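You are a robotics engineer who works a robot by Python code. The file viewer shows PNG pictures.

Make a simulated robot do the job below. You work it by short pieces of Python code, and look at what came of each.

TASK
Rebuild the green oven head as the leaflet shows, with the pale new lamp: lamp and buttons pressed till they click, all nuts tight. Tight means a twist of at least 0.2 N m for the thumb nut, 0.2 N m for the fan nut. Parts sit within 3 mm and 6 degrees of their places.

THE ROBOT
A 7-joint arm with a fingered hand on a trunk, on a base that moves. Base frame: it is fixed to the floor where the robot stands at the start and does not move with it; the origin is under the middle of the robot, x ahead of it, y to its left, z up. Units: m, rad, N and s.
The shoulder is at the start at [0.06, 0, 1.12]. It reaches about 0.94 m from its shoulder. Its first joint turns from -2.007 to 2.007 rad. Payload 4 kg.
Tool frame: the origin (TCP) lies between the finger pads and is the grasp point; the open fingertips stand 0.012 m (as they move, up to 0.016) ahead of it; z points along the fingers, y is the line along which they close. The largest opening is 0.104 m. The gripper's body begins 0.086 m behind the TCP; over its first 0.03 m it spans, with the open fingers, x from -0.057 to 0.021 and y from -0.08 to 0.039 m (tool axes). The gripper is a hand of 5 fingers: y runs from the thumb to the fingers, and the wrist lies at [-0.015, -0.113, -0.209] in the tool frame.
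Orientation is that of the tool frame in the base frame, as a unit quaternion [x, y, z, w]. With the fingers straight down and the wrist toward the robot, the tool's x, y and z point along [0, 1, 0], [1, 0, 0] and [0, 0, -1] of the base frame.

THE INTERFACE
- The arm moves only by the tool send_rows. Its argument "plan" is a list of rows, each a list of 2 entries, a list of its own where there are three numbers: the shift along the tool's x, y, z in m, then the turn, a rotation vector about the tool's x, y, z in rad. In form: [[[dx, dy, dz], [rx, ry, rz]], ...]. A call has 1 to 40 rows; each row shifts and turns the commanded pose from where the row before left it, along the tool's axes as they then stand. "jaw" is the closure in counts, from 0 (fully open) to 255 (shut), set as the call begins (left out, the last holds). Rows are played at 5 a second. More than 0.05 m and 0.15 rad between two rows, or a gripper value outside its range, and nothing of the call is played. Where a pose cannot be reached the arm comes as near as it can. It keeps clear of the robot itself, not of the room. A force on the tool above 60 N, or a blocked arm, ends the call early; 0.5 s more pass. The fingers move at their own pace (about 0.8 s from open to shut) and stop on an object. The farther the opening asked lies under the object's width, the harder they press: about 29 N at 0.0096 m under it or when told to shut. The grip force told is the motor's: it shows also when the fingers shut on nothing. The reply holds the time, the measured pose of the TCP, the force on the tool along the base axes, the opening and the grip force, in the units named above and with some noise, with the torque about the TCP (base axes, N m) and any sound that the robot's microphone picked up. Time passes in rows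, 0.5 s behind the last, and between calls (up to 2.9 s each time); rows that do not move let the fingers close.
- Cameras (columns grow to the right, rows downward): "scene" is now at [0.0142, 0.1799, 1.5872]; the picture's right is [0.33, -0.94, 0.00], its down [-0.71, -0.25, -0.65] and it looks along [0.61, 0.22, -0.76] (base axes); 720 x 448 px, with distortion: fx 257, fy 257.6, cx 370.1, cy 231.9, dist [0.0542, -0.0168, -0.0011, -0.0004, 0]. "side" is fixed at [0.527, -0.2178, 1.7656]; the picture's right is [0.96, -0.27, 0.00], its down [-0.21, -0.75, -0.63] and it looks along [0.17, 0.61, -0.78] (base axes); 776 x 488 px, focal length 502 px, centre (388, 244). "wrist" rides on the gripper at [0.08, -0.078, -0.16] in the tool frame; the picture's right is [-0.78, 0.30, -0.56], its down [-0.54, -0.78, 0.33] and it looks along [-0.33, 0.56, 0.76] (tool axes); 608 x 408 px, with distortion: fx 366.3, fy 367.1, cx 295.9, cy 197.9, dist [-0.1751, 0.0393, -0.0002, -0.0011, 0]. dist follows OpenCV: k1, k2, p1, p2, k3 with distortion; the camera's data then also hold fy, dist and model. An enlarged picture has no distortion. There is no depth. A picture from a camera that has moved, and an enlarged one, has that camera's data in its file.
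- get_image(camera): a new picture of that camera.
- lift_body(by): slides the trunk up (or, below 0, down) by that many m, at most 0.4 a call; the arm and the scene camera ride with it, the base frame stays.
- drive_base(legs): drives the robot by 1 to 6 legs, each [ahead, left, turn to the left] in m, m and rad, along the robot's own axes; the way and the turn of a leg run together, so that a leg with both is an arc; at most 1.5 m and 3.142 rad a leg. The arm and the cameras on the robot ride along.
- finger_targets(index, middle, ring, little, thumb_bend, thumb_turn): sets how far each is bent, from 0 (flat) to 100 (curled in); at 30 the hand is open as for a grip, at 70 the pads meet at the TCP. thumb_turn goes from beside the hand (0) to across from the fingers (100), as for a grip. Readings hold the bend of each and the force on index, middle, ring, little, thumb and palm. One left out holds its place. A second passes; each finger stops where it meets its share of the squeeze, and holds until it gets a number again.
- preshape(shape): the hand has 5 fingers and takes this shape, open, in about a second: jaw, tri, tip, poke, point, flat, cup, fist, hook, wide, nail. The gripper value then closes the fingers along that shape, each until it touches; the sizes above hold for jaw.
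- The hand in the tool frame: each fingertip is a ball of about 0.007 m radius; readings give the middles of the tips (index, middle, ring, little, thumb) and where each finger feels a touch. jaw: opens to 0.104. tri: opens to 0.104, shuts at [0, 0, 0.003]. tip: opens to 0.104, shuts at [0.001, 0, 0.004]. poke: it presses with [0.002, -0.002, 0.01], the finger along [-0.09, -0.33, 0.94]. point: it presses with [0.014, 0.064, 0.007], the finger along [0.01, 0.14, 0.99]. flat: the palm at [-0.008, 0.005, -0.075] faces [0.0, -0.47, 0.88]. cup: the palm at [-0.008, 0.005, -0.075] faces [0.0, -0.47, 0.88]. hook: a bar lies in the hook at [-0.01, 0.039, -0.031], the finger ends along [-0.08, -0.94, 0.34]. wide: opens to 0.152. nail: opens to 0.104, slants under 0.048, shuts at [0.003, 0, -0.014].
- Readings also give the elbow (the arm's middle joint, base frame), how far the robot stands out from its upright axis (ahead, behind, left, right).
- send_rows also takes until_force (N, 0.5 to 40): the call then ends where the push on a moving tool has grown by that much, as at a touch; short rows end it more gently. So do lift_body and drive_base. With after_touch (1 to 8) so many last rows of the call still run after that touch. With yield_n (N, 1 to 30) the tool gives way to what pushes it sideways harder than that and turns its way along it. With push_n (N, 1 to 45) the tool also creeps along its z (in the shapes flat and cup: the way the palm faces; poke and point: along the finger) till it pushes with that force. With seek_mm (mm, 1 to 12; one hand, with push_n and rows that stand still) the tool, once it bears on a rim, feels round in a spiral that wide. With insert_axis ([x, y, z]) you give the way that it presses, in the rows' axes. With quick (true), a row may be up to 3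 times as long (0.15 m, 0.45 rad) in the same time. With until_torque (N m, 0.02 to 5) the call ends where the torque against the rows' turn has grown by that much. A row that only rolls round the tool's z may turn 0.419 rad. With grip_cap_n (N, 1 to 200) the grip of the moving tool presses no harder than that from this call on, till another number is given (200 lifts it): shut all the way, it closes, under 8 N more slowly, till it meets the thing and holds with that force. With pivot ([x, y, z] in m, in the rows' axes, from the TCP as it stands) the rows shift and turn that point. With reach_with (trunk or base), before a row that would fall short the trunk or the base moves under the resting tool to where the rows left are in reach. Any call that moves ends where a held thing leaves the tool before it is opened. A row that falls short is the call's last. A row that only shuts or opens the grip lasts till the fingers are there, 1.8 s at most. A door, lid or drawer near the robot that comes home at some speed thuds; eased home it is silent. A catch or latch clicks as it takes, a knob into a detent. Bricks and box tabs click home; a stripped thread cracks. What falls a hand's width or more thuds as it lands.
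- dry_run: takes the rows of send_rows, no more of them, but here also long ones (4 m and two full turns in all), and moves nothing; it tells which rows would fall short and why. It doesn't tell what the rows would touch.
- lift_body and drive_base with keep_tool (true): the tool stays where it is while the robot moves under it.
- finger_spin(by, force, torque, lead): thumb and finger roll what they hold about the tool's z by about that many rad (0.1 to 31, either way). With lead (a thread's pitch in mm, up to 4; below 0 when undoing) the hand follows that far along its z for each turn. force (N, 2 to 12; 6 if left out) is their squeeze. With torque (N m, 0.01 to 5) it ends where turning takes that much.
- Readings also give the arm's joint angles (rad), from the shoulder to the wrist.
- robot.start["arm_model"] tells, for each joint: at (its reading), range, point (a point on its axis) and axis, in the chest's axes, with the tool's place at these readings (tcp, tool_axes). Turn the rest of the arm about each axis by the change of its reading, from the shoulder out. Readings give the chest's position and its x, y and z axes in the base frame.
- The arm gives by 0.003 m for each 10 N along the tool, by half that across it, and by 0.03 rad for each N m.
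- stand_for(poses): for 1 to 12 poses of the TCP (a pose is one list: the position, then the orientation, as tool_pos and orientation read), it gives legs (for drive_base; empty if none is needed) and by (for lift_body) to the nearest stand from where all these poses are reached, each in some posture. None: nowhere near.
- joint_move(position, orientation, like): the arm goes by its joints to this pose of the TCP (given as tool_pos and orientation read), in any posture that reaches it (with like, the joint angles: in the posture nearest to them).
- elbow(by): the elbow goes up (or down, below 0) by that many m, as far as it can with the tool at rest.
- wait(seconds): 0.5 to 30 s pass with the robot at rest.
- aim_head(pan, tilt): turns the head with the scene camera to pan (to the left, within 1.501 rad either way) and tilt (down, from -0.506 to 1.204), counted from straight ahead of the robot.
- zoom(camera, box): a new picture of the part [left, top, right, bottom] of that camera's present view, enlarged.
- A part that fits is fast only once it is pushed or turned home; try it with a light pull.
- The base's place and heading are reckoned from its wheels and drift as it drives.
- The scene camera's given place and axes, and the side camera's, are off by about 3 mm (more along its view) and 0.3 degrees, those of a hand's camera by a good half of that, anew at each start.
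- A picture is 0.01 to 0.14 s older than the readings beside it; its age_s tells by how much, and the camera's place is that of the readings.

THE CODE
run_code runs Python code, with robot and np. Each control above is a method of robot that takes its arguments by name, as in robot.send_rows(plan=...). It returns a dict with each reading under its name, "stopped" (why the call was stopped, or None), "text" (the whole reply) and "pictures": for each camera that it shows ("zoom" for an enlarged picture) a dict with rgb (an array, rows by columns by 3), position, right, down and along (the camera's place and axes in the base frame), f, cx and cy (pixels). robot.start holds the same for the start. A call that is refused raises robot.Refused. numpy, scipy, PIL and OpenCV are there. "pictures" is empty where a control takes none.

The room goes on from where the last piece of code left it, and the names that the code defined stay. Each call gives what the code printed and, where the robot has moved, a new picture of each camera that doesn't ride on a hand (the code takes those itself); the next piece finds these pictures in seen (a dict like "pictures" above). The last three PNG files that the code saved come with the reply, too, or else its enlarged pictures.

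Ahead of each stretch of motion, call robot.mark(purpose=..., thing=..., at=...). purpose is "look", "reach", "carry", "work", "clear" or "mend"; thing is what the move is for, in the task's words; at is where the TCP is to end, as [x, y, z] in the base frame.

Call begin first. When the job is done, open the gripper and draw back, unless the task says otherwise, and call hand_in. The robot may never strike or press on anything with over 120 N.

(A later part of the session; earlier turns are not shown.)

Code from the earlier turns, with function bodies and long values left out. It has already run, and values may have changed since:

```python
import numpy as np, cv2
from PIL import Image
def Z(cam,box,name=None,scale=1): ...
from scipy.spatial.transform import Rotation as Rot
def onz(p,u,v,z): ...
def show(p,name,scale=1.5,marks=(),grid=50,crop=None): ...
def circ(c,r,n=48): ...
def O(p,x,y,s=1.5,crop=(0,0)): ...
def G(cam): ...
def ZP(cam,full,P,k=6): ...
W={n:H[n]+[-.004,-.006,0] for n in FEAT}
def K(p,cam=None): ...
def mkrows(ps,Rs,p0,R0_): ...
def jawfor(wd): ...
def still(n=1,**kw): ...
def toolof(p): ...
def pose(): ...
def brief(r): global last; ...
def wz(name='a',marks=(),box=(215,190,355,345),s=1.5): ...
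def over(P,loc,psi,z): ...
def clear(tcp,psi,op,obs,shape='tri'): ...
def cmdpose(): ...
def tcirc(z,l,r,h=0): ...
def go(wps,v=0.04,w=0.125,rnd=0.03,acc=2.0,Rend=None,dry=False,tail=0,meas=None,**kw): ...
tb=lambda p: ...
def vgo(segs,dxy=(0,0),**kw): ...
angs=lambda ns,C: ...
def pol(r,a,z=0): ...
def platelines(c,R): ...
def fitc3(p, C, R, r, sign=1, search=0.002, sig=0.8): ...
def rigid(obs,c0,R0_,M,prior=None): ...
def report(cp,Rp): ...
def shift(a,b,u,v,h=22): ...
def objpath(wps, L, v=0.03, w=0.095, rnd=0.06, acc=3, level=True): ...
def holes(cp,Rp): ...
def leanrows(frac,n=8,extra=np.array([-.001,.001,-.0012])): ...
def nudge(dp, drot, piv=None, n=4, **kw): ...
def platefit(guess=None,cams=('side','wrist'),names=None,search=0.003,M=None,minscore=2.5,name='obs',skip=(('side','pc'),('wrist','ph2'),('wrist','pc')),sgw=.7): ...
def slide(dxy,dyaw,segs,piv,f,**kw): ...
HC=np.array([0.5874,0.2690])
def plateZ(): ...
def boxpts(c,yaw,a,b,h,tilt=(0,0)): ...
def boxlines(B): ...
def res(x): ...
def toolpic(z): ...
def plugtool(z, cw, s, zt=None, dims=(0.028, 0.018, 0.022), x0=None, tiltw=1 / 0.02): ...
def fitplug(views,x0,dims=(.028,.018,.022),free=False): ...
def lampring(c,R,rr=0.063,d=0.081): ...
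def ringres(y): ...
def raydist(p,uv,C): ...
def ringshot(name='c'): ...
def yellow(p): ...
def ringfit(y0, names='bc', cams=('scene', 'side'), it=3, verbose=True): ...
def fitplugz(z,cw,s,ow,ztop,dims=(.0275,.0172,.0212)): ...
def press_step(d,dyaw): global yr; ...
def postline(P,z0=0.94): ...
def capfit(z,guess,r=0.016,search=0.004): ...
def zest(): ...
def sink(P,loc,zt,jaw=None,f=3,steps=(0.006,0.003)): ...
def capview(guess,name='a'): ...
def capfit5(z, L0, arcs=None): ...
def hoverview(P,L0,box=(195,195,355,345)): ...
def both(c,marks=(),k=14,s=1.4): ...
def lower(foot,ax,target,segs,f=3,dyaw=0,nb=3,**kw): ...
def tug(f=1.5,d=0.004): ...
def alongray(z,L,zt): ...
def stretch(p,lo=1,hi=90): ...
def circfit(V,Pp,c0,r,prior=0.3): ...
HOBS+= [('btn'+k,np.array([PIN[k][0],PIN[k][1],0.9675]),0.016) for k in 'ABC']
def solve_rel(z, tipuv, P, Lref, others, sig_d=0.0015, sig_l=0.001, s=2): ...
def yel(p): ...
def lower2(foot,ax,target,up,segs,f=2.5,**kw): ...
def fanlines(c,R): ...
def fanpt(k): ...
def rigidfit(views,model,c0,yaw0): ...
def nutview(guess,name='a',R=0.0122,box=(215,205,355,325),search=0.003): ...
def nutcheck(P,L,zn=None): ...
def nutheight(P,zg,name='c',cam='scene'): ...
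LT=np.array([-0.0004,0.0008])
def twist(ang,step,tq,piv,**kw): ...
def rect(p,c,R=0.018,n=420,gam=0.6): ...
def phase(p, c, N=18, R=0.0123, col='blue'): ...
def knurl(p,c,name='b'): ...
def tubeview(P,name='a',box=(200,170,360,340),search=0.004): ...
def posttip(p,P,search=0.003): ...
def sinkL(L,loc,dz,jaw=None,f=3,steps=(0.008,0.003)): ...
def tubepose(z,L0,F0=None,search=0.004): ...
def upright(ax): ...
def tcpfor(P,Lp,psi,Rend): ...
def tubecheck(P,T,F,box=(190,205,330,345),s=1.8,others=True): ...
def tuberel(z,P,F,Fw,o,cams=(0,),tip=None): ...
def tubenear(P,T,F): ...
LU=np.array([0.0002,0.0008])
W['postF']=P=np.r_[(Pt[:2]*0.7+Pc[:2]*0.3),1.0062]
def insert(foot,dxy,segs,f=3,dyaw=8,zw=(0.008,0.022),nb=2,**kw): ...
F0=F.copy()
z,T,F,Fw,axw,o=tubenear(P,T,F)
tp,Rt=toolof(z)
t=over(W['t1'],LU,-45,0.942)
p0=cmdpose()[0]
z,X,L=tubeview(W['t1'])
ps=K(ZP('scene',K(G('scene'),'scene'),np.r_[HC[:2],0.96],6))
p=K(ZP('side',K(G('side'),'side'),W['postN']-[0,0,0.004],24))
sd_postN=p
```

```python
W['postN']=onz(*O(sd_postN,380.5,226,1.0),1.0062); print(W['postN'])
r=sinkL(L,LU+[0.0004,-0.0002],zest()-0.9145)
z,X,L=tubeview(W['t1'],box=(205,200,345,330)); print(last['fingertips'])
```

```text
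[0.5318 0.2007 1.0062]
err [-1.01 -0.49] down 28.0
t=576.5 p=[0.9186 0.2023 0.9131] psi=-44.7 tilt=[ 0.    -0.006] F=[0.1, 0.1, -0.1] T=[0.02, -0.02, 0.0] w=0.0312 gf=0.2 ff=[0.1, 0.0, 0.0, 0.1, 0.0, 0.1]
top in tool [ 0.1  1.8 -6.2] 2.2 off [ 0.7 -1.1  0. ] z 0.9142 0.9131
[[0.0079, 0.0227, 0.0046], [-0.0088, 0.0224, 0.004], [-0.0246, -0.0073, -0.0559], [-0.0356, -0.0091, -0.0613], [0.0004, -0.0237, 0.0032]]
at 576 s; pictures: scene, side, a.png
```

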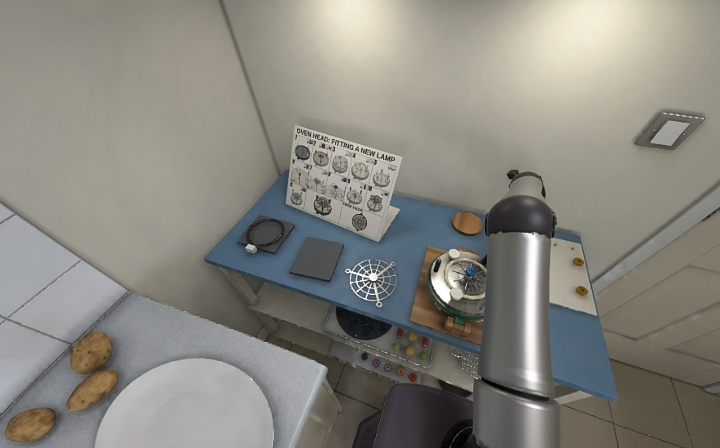

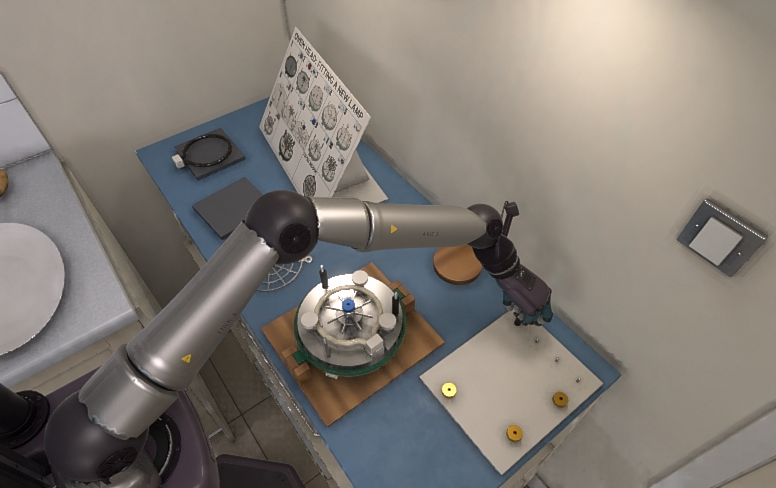

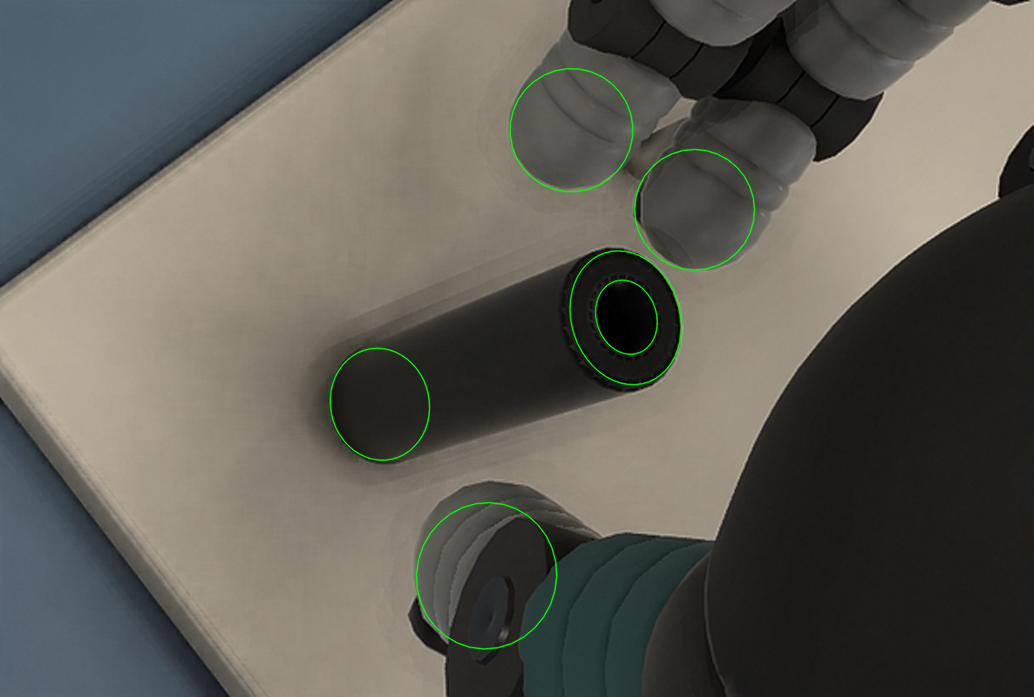

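```python
r=still(1,jaw=255,grip_cap_n=7); print(r['fingertips'])
P=W['postN']; robot.mark(purpose='carry',thing='black tube',at=[*P[:2],0.983])
r=vgo([(0,1),(-0.004,0.004),(-0.024,0.012)]); print(r['fingertips'])
z=K(Z('wrist',(205,200,345,330)),'wrist'); T,F,ax=tubepose(z,[-0.0005,0.001,-0.0066]); show(z,'a',1.7,grid=0,marks=[tcirc(z,T,0.0036),tcirc(z,F,0.0065)])
for psi in (-50,-65,-80,-100):
    print(psi,clear([*P[:2],0.981],psi,0.03,[o_ for o_ in HOBS if o_[0]!='postN']))
    e=tcpfor(P+[0,0,0.021],F,psi,upright(ax)); p0=cmdpose()[0]
    go([[p0[0]-0.002,p0[1],1.04,-45],[0.78,0.19,1.085,(psi-45)/2],[e[0]+0.03,e[1],1.085,psi],[*e,psi],[e[0],e[1],0.981,psi]],Rend=upright(ax),meas=False,v=0.035,dry=True)
```

```text
t=578.1 p=[0.9185 0.2022 0.9129] psi=-44.7 tilt=[ 0.002 -0.006] F=[-0.3, 0.0, 1.4] T=[0.04, 0.02, 0.01] w=0.0066 gf=7.2 ff=[3.2, 3.1, 0.0, 0.1, 5.7, 0.0]
   ! ['mean force: [0.19, -0.16, 0.14]', 'touch: [[0.0043, 0.0056, 0.0038], [-0.0047, 0.005, 0.0037], -, -, [-0.0004, -0.0042, 0.0013]]']
[[0.0094, 0.0087, 0.0038], [-0.0087, 0.0102, 0.0037], [-0.0251, -0.0075, -0.0581], [-0.0355, -0.0074, -0.0643], [-0.0004, -0.0113, 0.0019]]
t=579.6 p=[0.9165 0.2016 0.9413] psi=-44.7 tilt=[ 0.002 -0.006] F=[-0.3, -0.5, -0.3] T=[0.0, 0.02, -0.01] w=0.0051 gf=7.0 ff=[3.2, 3.0, 0.0, 0.0, 5.9, 0.0]
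   ! ['touch: [[0.0064, 0.0043, 0.0039], [-0.0051, 0.006, 0.0039], -, -, [0.0006, -0.0054, 0.0031]]']
[[0.0094, 0.0087, 0.0038], [-0.009, 0.0092, 0.0047], [-0.0248, -0.0055, -0.0648], [-0.0367, -0.0059, -0.0701], [0.0018, -0.0112, 0.0028]]
top [-0.4   1.41 -6.6 ] 2.5 foot [-0.13  0.05 44.9 ] 6.3 lean deg [ 0.3 -1.5]
-50 [(25.6, 'btnC'), (41.1, 'plug')]
19 every row is in reach
fingertips at the last pose, as now bent (base frame): [[0.544, 0.201, 0.977], [0.53, 0.189, 0.977], [0.508, 0.191, 1.045], [0.498, 0.184, 1.052], [0.525, 0.211, 0.977]]
-65 [(22.9, 'btnC'), (45.6, 'plug')]
19 every row is in reach
fingertips at the last pose, as now bent (base frame): [[0.543, 0.198, 0.977], [0.528, 0.19, 0.977], [0.507, 0.198, 1.046], [0.495, 0.194, 1.052], [0.528, 0.212, 0.977]]
-80 [(22.7, 'btnC'), (51.1, 'plug')]
19 every row is in reach
fingertips at the last pose, as now bent (base frame): [[0.542, 0.196, 0.977], [0.525, 0.192, 0.977], [0.507, 0.204, 1.046], [0.495, 0.203, 1.052], [0.531, 0.213, 0.977]]
-100 [(26.2, 'btnC'), (49.8, 'shaft')]
19 every row is in reach
fingertips at the last pose, as now bent (base frame): [[0.54, 0.192, 0.977], [0.522, 0.195, 0.977], [0.509, 0.213, 1.045], [0.498, 0.216, 1.052], [0.535, 0.213, 0.977]]
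at 580 s; pictures: scene, side, a.png
```

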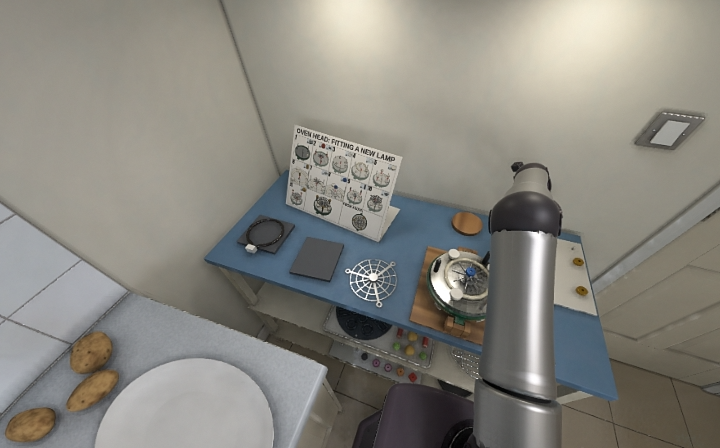

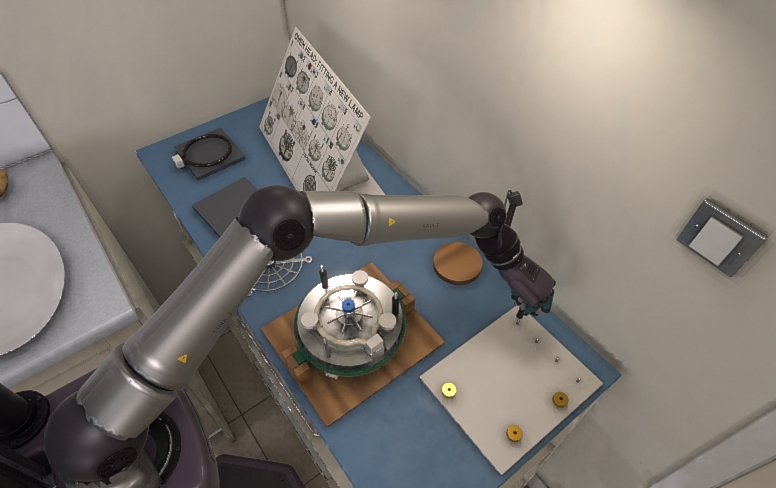

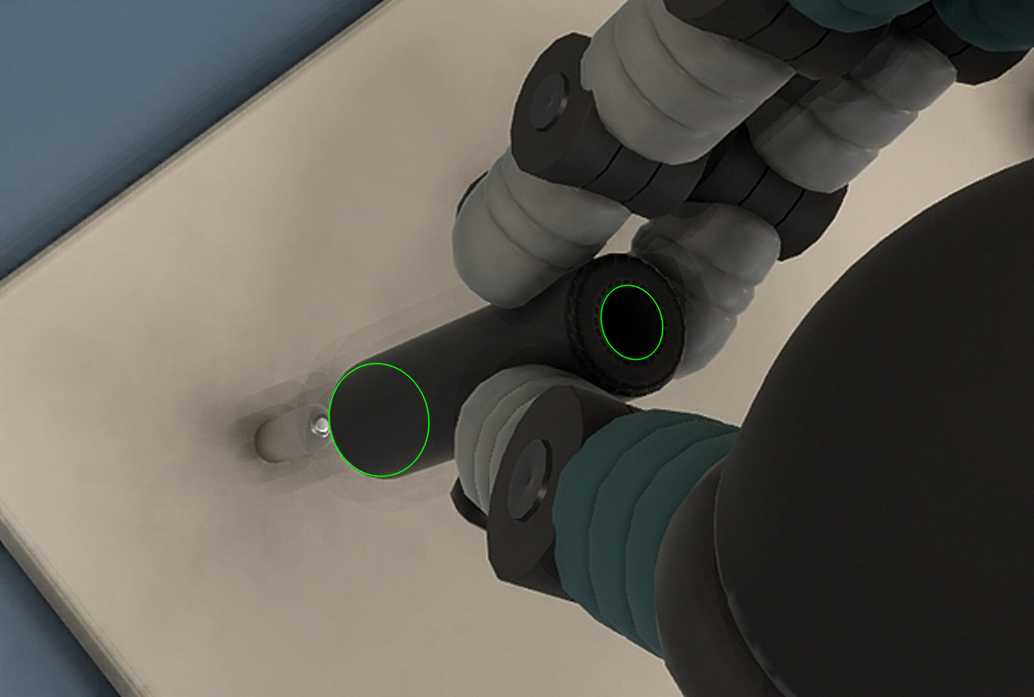

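```python
psi=-70; axm=ax+[-0.006,0,0]; e=tcpfor(P+[0,0,0.021],F,psi,upright(axm)); p0=cmdpose()[0]
r=go([[p0[0]-0.002,p0[1],1.04,-45],[0.78,0.19,1.082,(psi-45)/2],[e[0]+0.03,e[1],1.082,psi],[*e,psi]],Rend=upright(axm),meas=False,v=0.035)
z,T,F,Fw,axw,o=tubecheck(P,T,F)
Ft,d=tuberel(z,P,F,Fw,o)
```

```text
t=583.3 p=[0.5308 0.202  1.0725] psi=-70.1 tilt=[-0.031  0.001] F=[0.3, -0.2, 0.7] T=[-0.01, 0.0, 0.03] w=0.006 gf=7.5 ff=[4.2, 3.3, 0.0, 0.0, 6.2, 0.1]
   ! ['touch: [[0.0059, 0.0047, 0.0037], [-0.0051, 0.0051, 0.0032], -, -, [0.0009, -0.0069, 0.003]]']
   q [-0.965, 0.152, -0.644, 2.019, -0.569, 1.292, 2.136]
top [-0.94  1.35 -6.6 ] 2.4 foot [ 0.53  0.23 44.9 ] 4.6 lean deg [ 1.6 -1.2]
foot-post [-0.17 -0.95 21.01] world lean [1.7 0.1]
side foot-post [ 0.43  0.29 21.01] 4.5
tip in wrist off [-1.27 -0.34  0.  ] 10.9
hand error [1.27 0.46 0.26] depth -0.31 [-0.3 -0.5  2.1  0.2  0.8  0.3  0.2 -0.3]
true foot-post [ 1.17 -0.32 21.58]
at 583 s; pictures: scene, side, c.png, b.png, a.png
```

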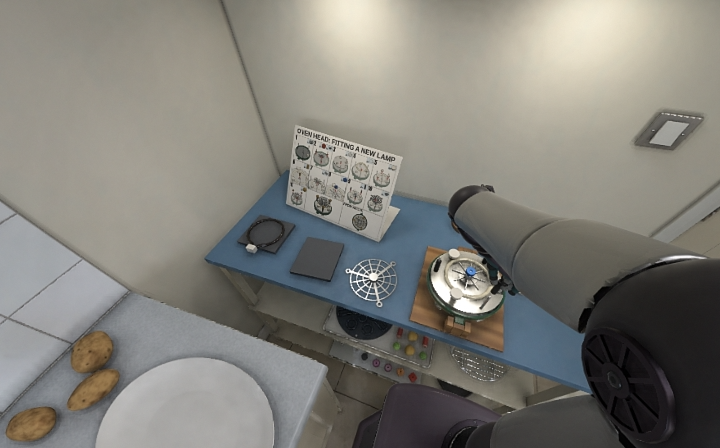

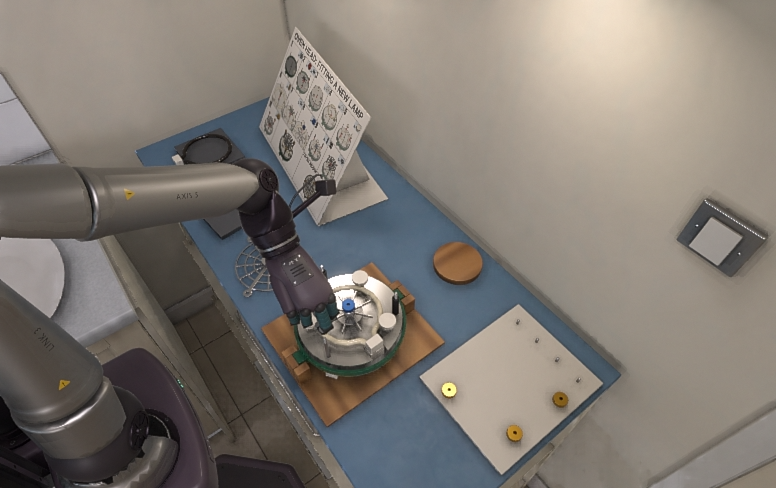

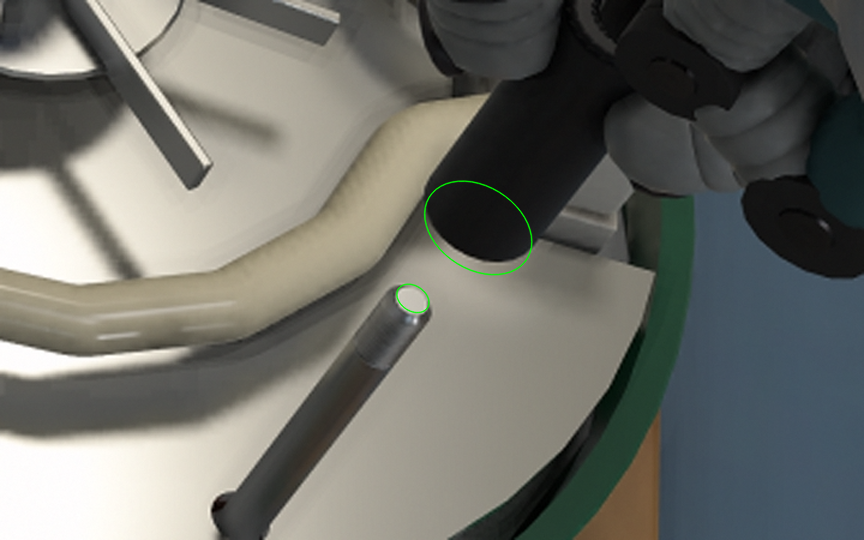

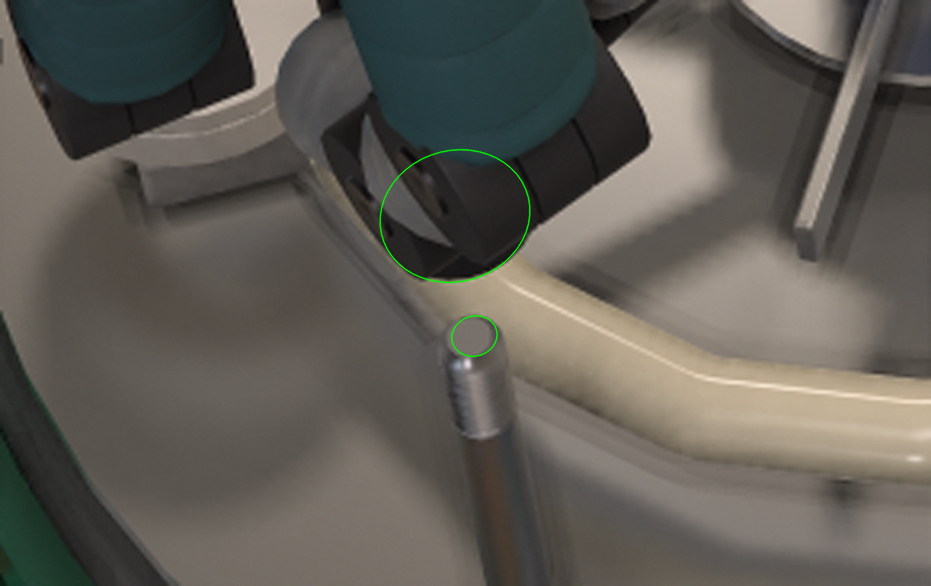

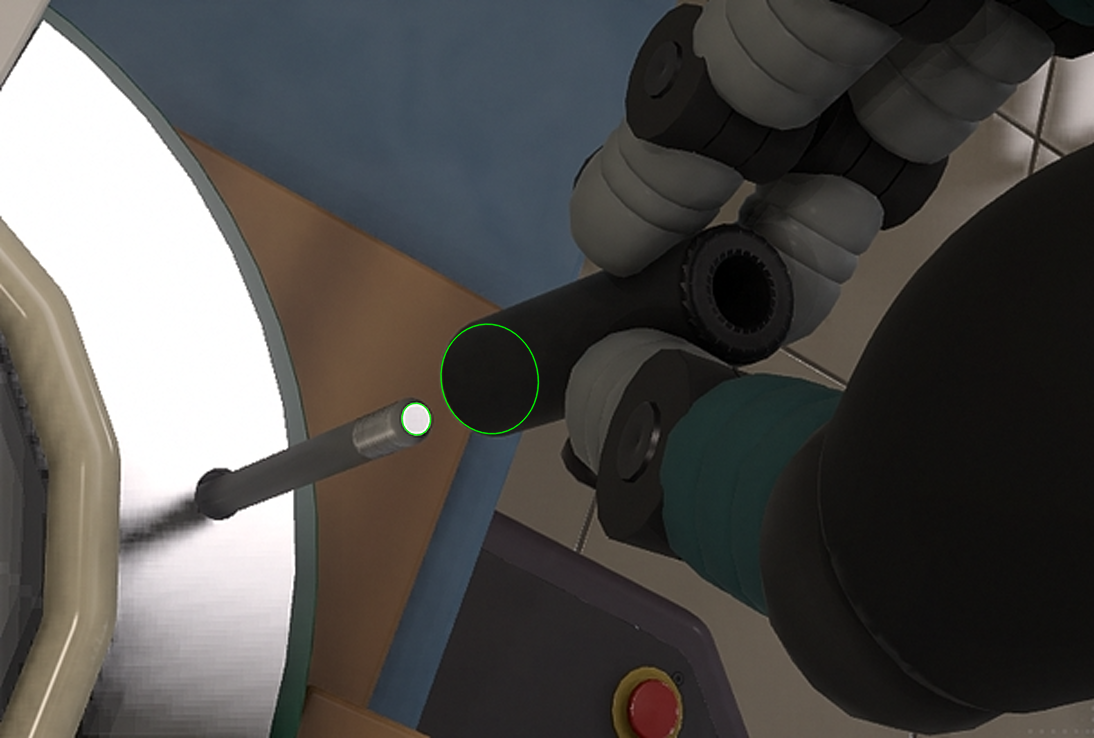

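```python
Ft,d=tuberel(z,P,F,Fw,o,cams=(1,))
r=lower(Fw,axw*[0.8,0.8,1],Fw+(P-Ft),[(Ft[2]-P[2]-0.0035,0.005)],f=2.5)
z,T,F,Fw,axw,o=tubenear(P,T,F)
```

```text
scene foot-post [ 1.55 -0.29 21.01] 6.3
tip in wrist off [-1.27 -0.34  0.  ] 10.9
hand error [1.3  0.42 0.17] depth -0.33 [ 0.  -0.1  0.3  0.1  0.9  0.3  0.1 -0.3]
true foot-post [ 1.21 -0.35 21.51]
t=584.7 p=[0.5316 0.2041 1.0543] psi=-70.0 tilt=[-0.02  -0.022] F=[0.2, 0.1, -0.6] T=[0.02, 0.0, 0.0] w=0.004 gf=7.3 ff=[3.2, 3.7, 0.0, 0.0, 5.7, 0.0]
   ! ['touch: [[0.0062, 0.0039, 0.004], [-0.0052, 0.0054, 0.0043], -, -, [0.0009, -0.0063, 0.0032]]']
   sunk 18.2 16.5
top [-0.29  1.11 -6.6 ] 2.5 foot [-0.61  0.37 44.9 ] 4.6 lean deg [-0.4 -0.8]
foot-post [-0.13 -0.62  4.48] world lean [-1.3 -0.8]
side foot-post [-1.48  0.38  4.48] 3.5
scene foot-post [-1.86  0.64  4.48] 5.4
at 585 s; pictures: scene, side, a.png, b.png, c.png
```

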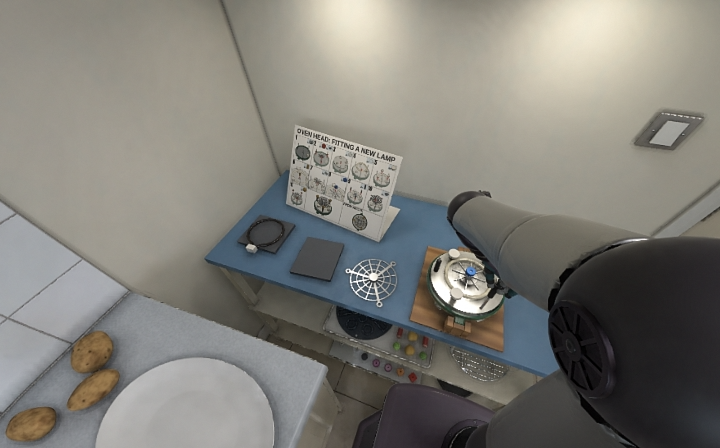

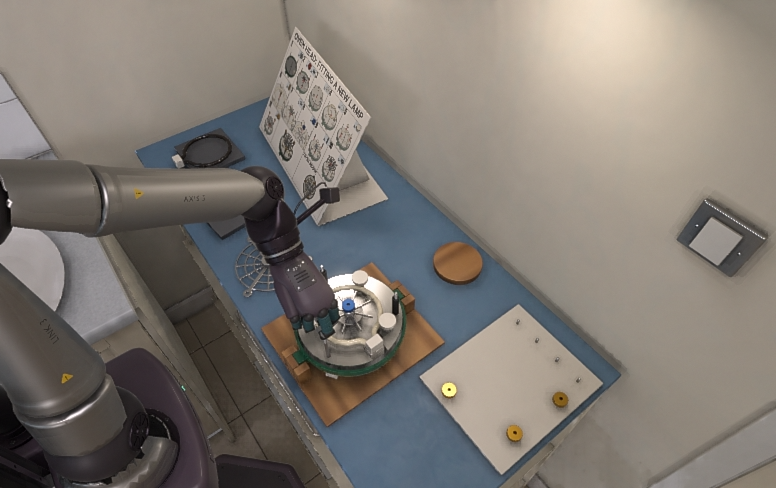

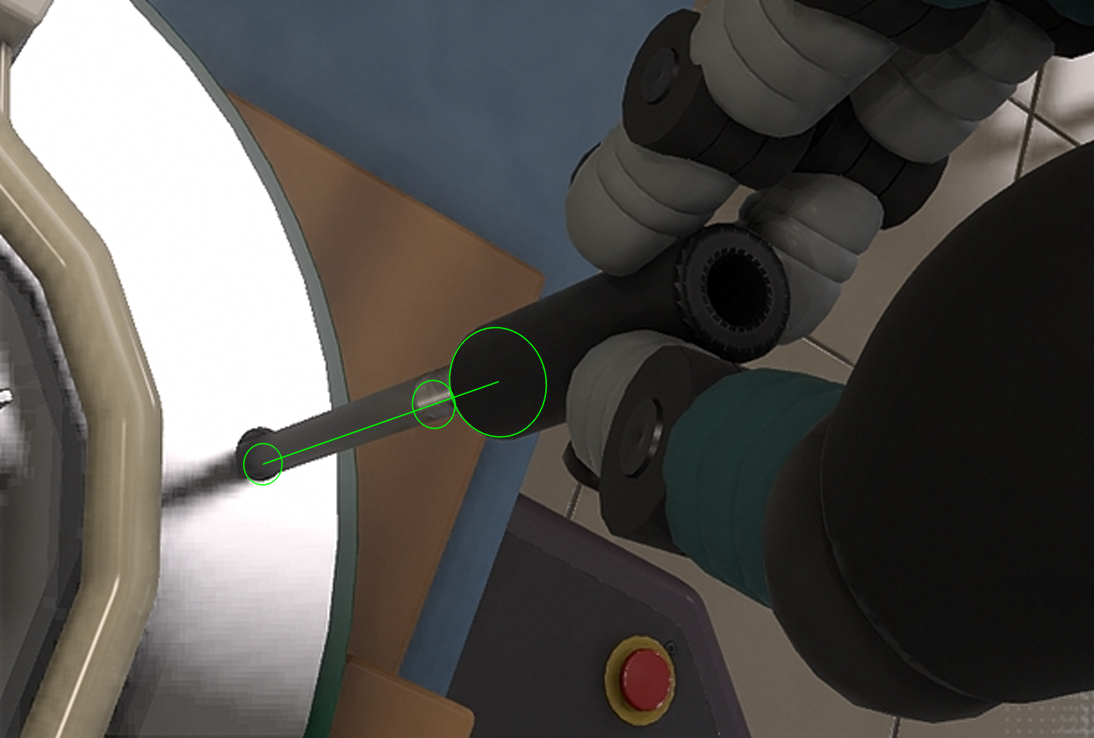

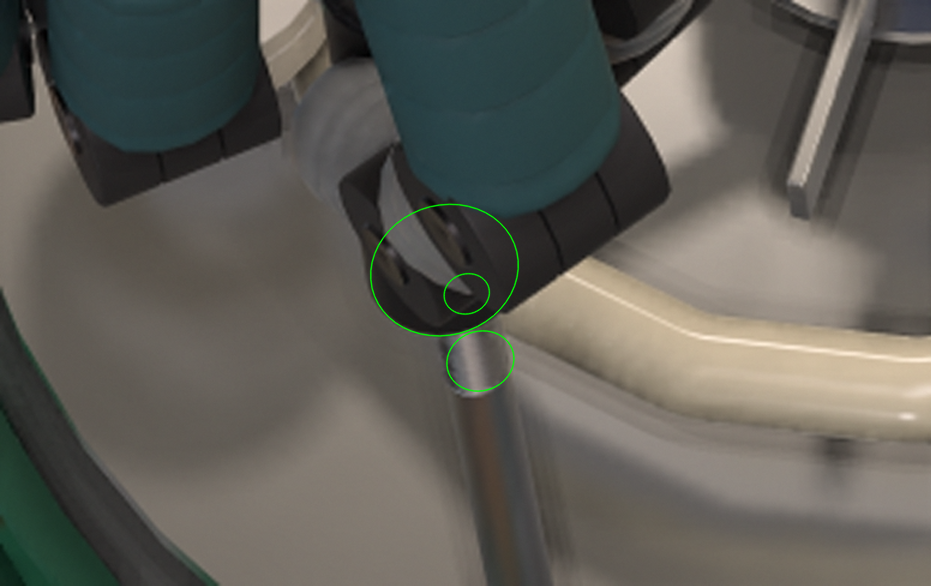

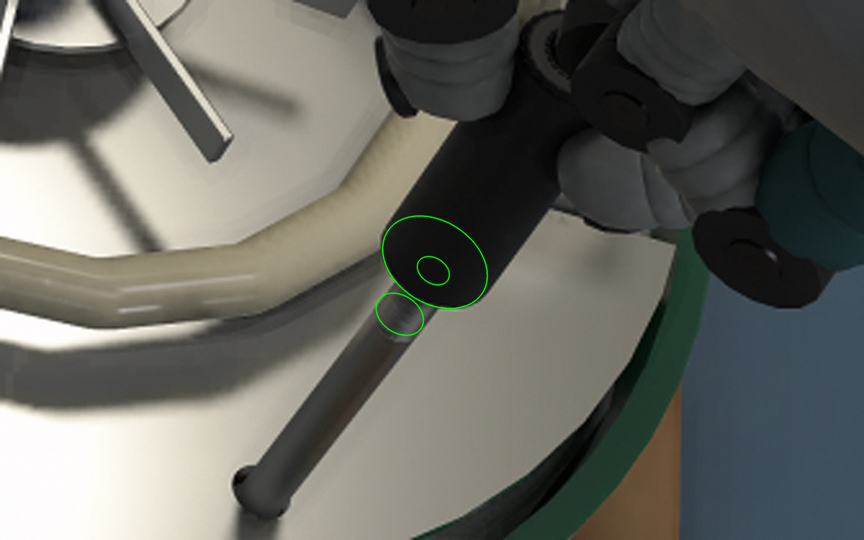

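```python
def insert(foot,dxy,segs,f=3,dyaw=8,zw=(0.008,0.022),nb=2,ax=(0,0),**kw):
    pc,Rc=cmdpose(); pm,Rm=pose(); B=np.array(foot)+(pc-pm); ps=[];Rs=[]; zs=[]; rv=np.array([-ax[1],ax[0],0])
    for d,step in segs:
        n=max(1,int(np.ceil(abs(d)/step-1e-6))); zs+=[d/n]*n
    for k,zz in enumerate(np.cumsum(zs)):
        t=min(1,(k+1)/nb); u=np.clip((zz-zw[0])/(zw[1]-zw[0]),0,1); Q=Rot.from_euler('z',dyaw*u,degrees=True).as_matrix()@Rot.from_rotvec(rv*t).as_matrix(); ps.append(B+Q@(pc-B)+np.r_[dxy,0]*t-[0,0,zz]); Rs.append(Q@Rc)
    rows=mkrows(ps,Rs,pc,Rc); t=robot.dry_run(plan=rows)['text']
    if not t.startswith('every'): raise RuntimeError(t)
    z0=last['tool_pos'][2]; r=brief(robot.send_rows(plan=rows,until_force=f,**kw)); print('   sunk',round((z0-r['tool_pos'][2])*1000,1),round((pm[2]-pose()[0][2])*1000,1)); return r
r=insert(Fw,[0.001,-0.0006],[(0.001,0.0005),(0.004,0.002),(0.015,0.003),(0.045,0.005),(0.009,0.002)],f=3,dyaw=-7,ax=axw*0.8)
z=wz('a',box=(190,195,330,335),s=1.6)
p=K(ZP('scene',K(G('scene'),'scene'),[P[0],P[1],0.97],12)); show(p,'b',1.3,grid=0,marks=[circ([P[0],P[1],0.938],0.0068),circ([P[0],P[1],0.9895],0.0068),circ(P,0.002)])
```

```text
t=587.4 p=[0.5332 0.2007 1.0366] psi=-74.8 tilt=[-0.018 -0.004] F=[0.9, 0.4, 0.5] T=[-0.03, 0.02, -0.02] w=0.0038 gf=7.1 ff=[4.6, 4.1, 0.1, 0.0, 6.2, 0.0]
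   ! ['touch: [[0.0049, 0.0043, 0.004], [-0.0049, 0.0058, 0.0044], -, -, [0.0008, -0.0055, 0.0034]]', "stopped in row 11: the force on the tool changed by as much as was asked; the commanded pose now lies on the row's line, as far along as the tool got"]
   sunk 17.7 19.6
at 587 s; pictures: scene, side, a.png, b.png
```

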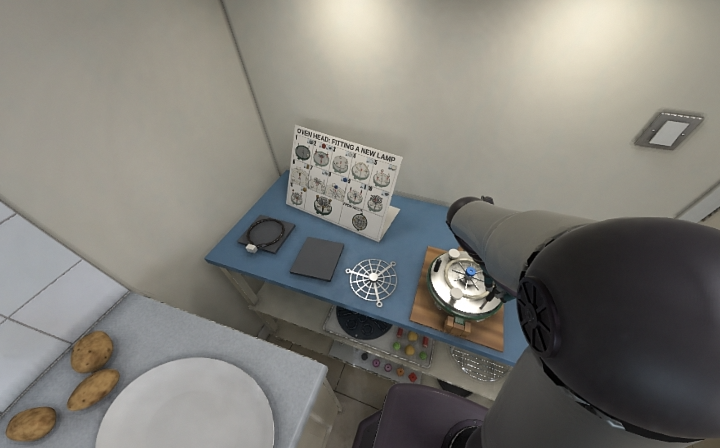

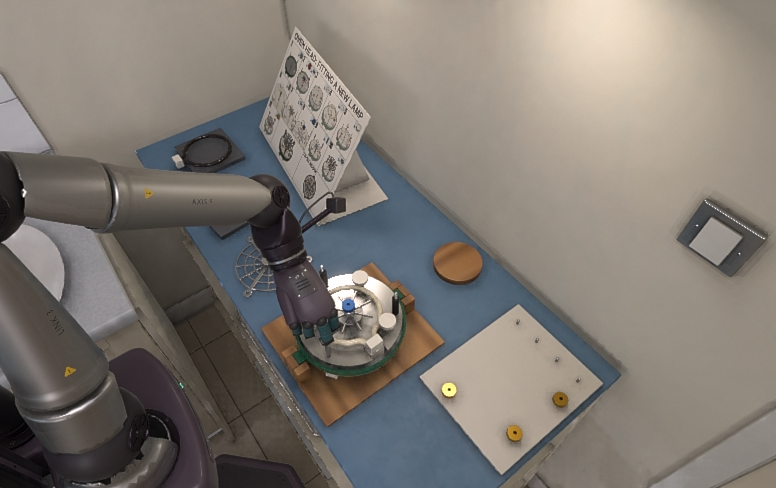

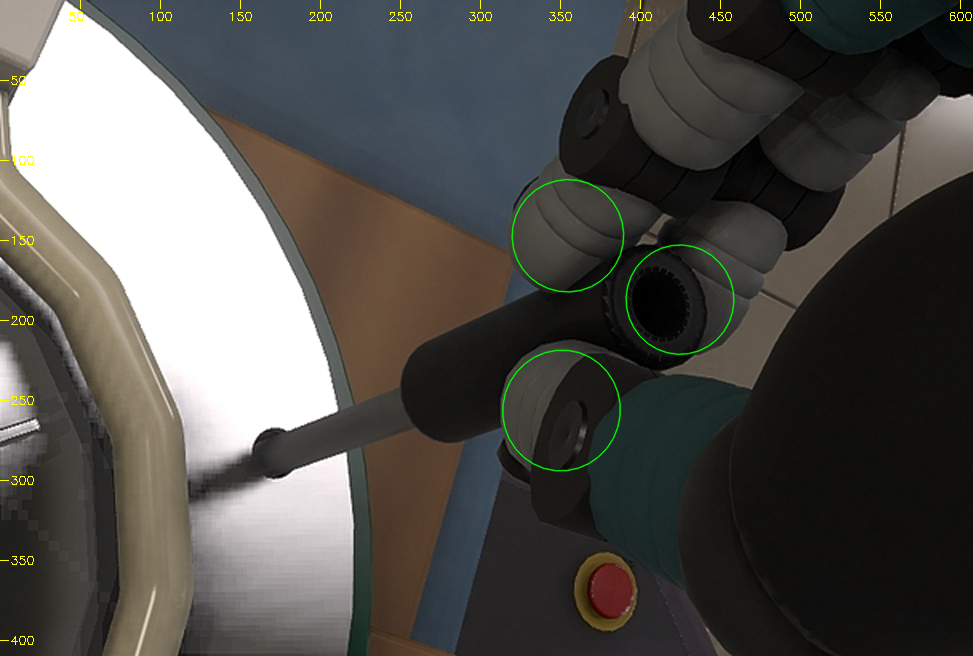

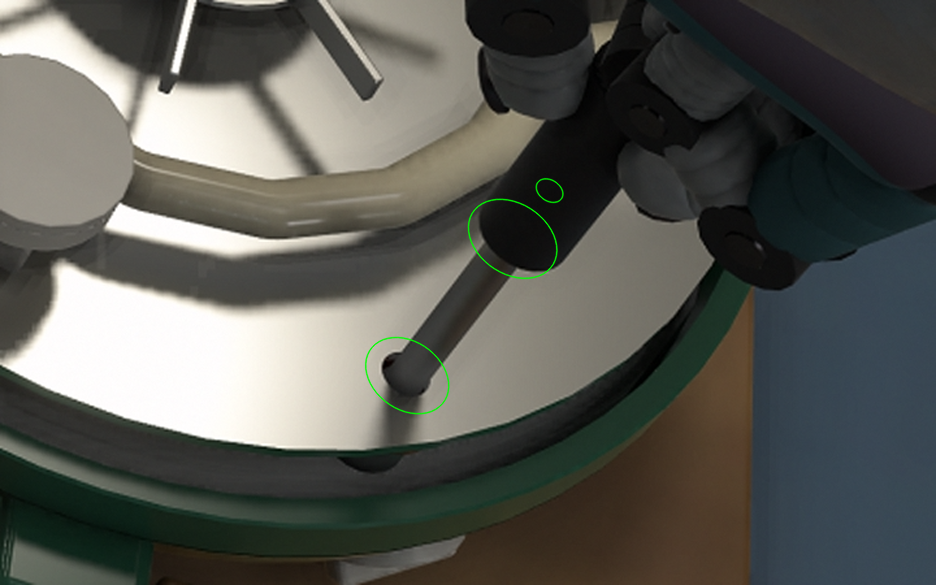

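```python
F0=F.copy(); z,T,F,Fw,axw,o=tubenear(P,T,F)
tp,Rt=toolof(z); print('top-post',((tp+Rt@T-P)*1000).round(2),'pushed',(Rt@(F-F0)*1000).round(2))
```

```text
top [-0.68  1.45 -6.6 ] 2.1 foot [-1.02  0.06 44.9 ] 4.0 lean deg [-0.4 -1.5]
foot-post [ -0.75  -0.66 -15.1 ] world lean [-0.7  0.4]
side foot-post [ -1.32  -1.32 -15.1 ] 2.4
scene foot-post [  0.78  -0.83 -15.1 ] 5.5
top-post [-0.16 -1.06 36.41] pushed [-0.47  0.2  -0.  ]
at 587 s; pictures: a.png, b.png, c.png
```

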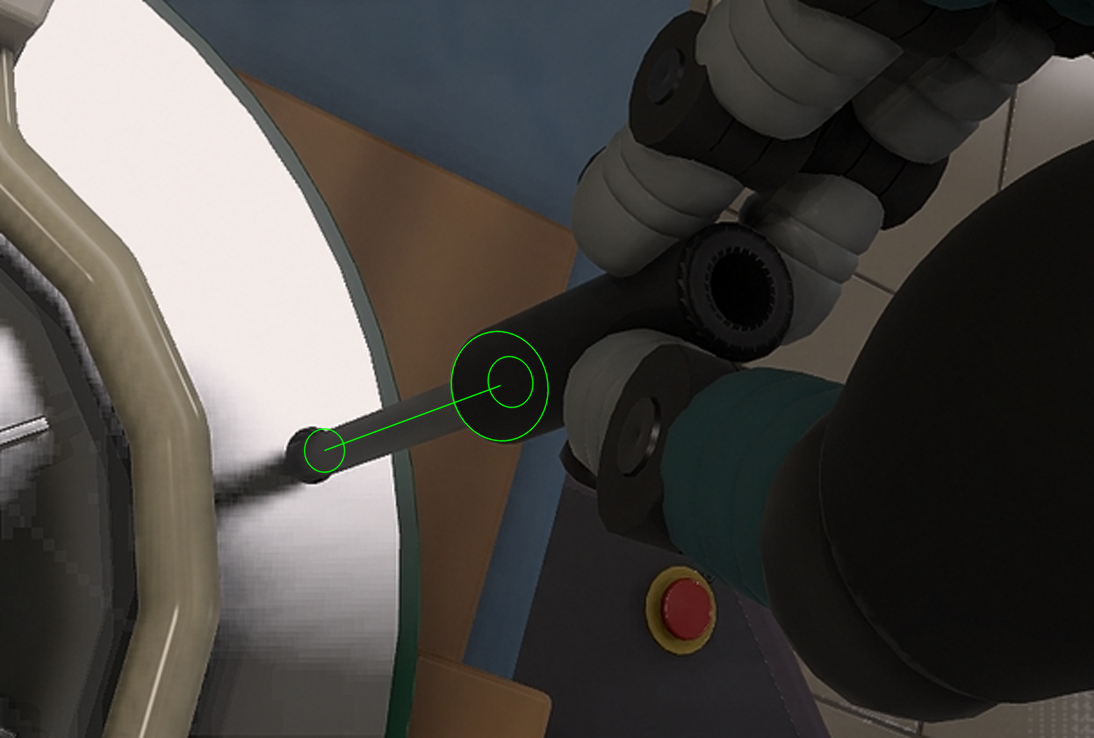

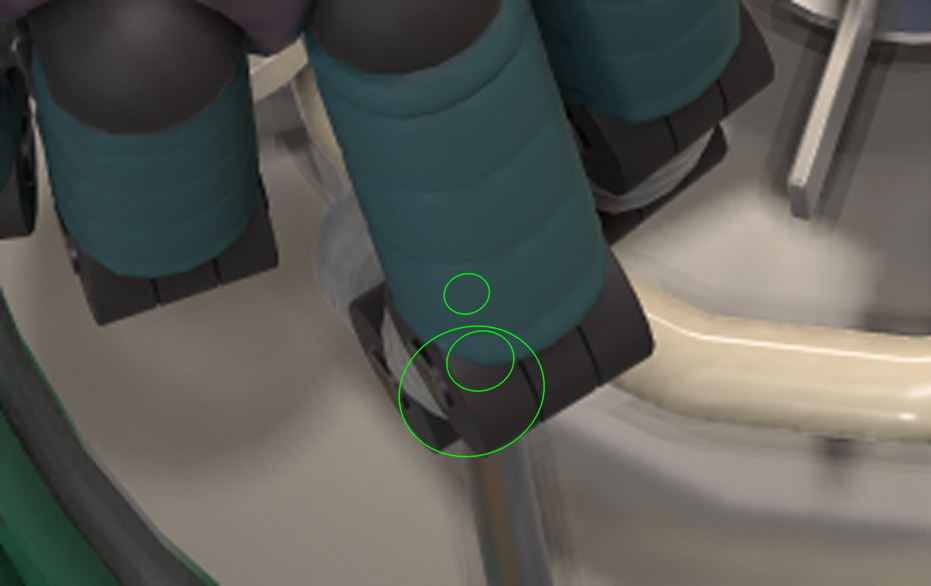

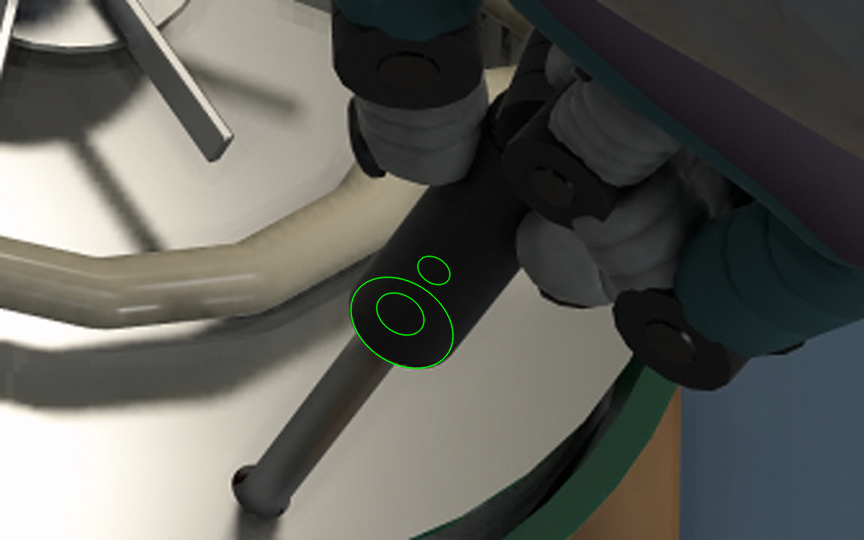

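```python
r=insert(Fw,[-0.0002,0.0009],[(0.0004,0.0002),(0.004,0.002),(0.046,0.005),(0.008,0.002)],f=3,dyaw=6,zw=(0.0002,0.005))
z=wz('a',box=(190,195,330,335),s=1.6)
```

```text
t=591.7 p=[0.5309 0.2036 0.9813] psi=-69.1 tilt=[-0.02  -0.002] F=[0.0, 0.5, 0.7] T=[0.05, 0.0, 0.01] w=0.0051 gf=7.4 ff=[4.3, 4.7, 0.1, 0.0, 6.3, 0.1]
   ! ['touch: [[0.0044, 0.0039, 0.0042], [-0.0042, 0.0061, 0.0044], -, -, [0.0005, -0.0057, 0.0028]]', "stopped in row 18: the force on the tool changed by as much as was asked; the commanded pose now lies on the row's line, as far along as the tool got"]
   sunk 55.3 55.4
at 592 s; pictures: scene, side, a.png
```

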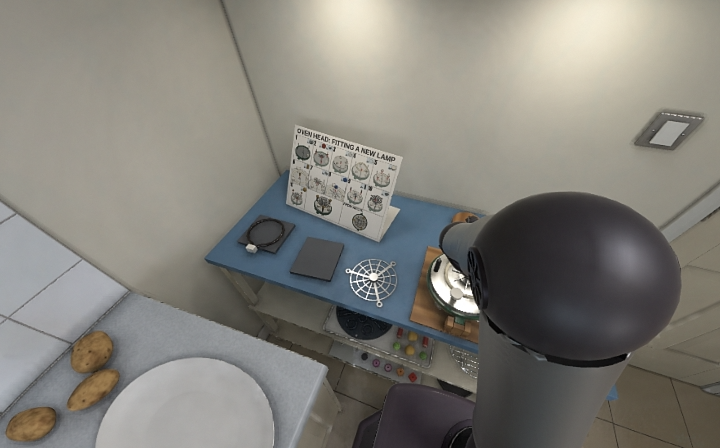

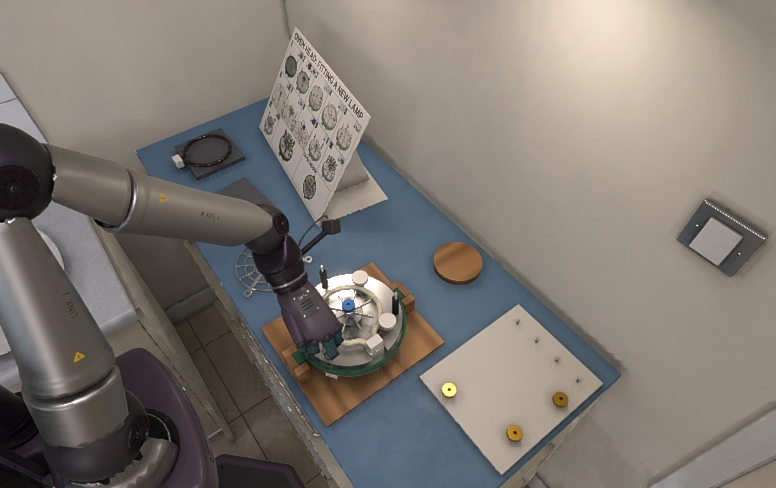

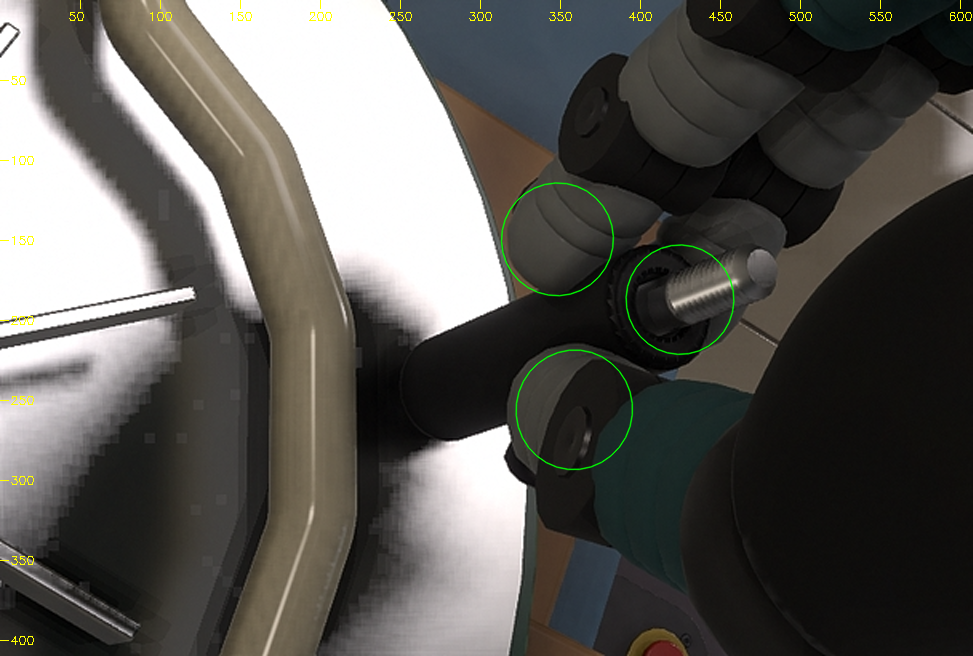

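```python
fc=K(G('scene'),'scene'); gc=W['gc']
pg=K(ZP('scene',fc,gc,7)); show(pg,'a',1.6,grid=0,marks=[circ(gc,0.015),circ(gc-[0,0,0.0125],0.015)]+[circ(W[n],0.004) for n in('g1','g2','g3')])
Image.fromarray(rect(pg,np.r_[gc[:2],0.8648],R=0.1,n=800,gam=1)).save('b.png')
p0=cmdpose()[0]
for psi in (-20,-39,-54,-69):
    t=over(gc,LT,psi,0.877)
    go([[p0[0],p0[1],1.055,-69],[0.47,0.33,1.055,(psi-69)/2],[t[0],t[1],1.0,psi],t],meas=False,dry=True)
```

```text
15 every row is in reach
fingertips at the last pose, as now bent (base frame): [[0.46, 0.505, 0.873], [0.455, 0.488, 0.873], [0.437, 0.477, 0.942], [0.431, 0.467, 0.948], [0.439, 0.503, 0.874]]
15 every row is in reach
fingertips at the last pose, as now bent (base frame): [[0.462, 0.502, 0.873], [0.451, 0.487, 0.873], [0.431, 0.483, 0.942], [0.422, 0.475, 0.948], [0.441, 0.507, 0.874]]
15 every row is in reach
fingertips at the last pose, as now bent (base frame): [[0.462, 0.498, 0.873], [0.448, 0.487, 0.873], [0.428, 0.488, 0.942], [0.417, 0.483, 0.948], [0.444, 0.508, 0.874]]
15 every row is in reach
fingertips at the last pose, as now bent (base frame): [[0.462, 0.495, 0.873], [0.445, 0.488, 0.873], [0.426, 0.494, 0.942], [0.414, 0.492, 0.948], [0.447, 0.51, 0.874]]
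at 592 s; pictures: scene, side, a.png, b.png
```

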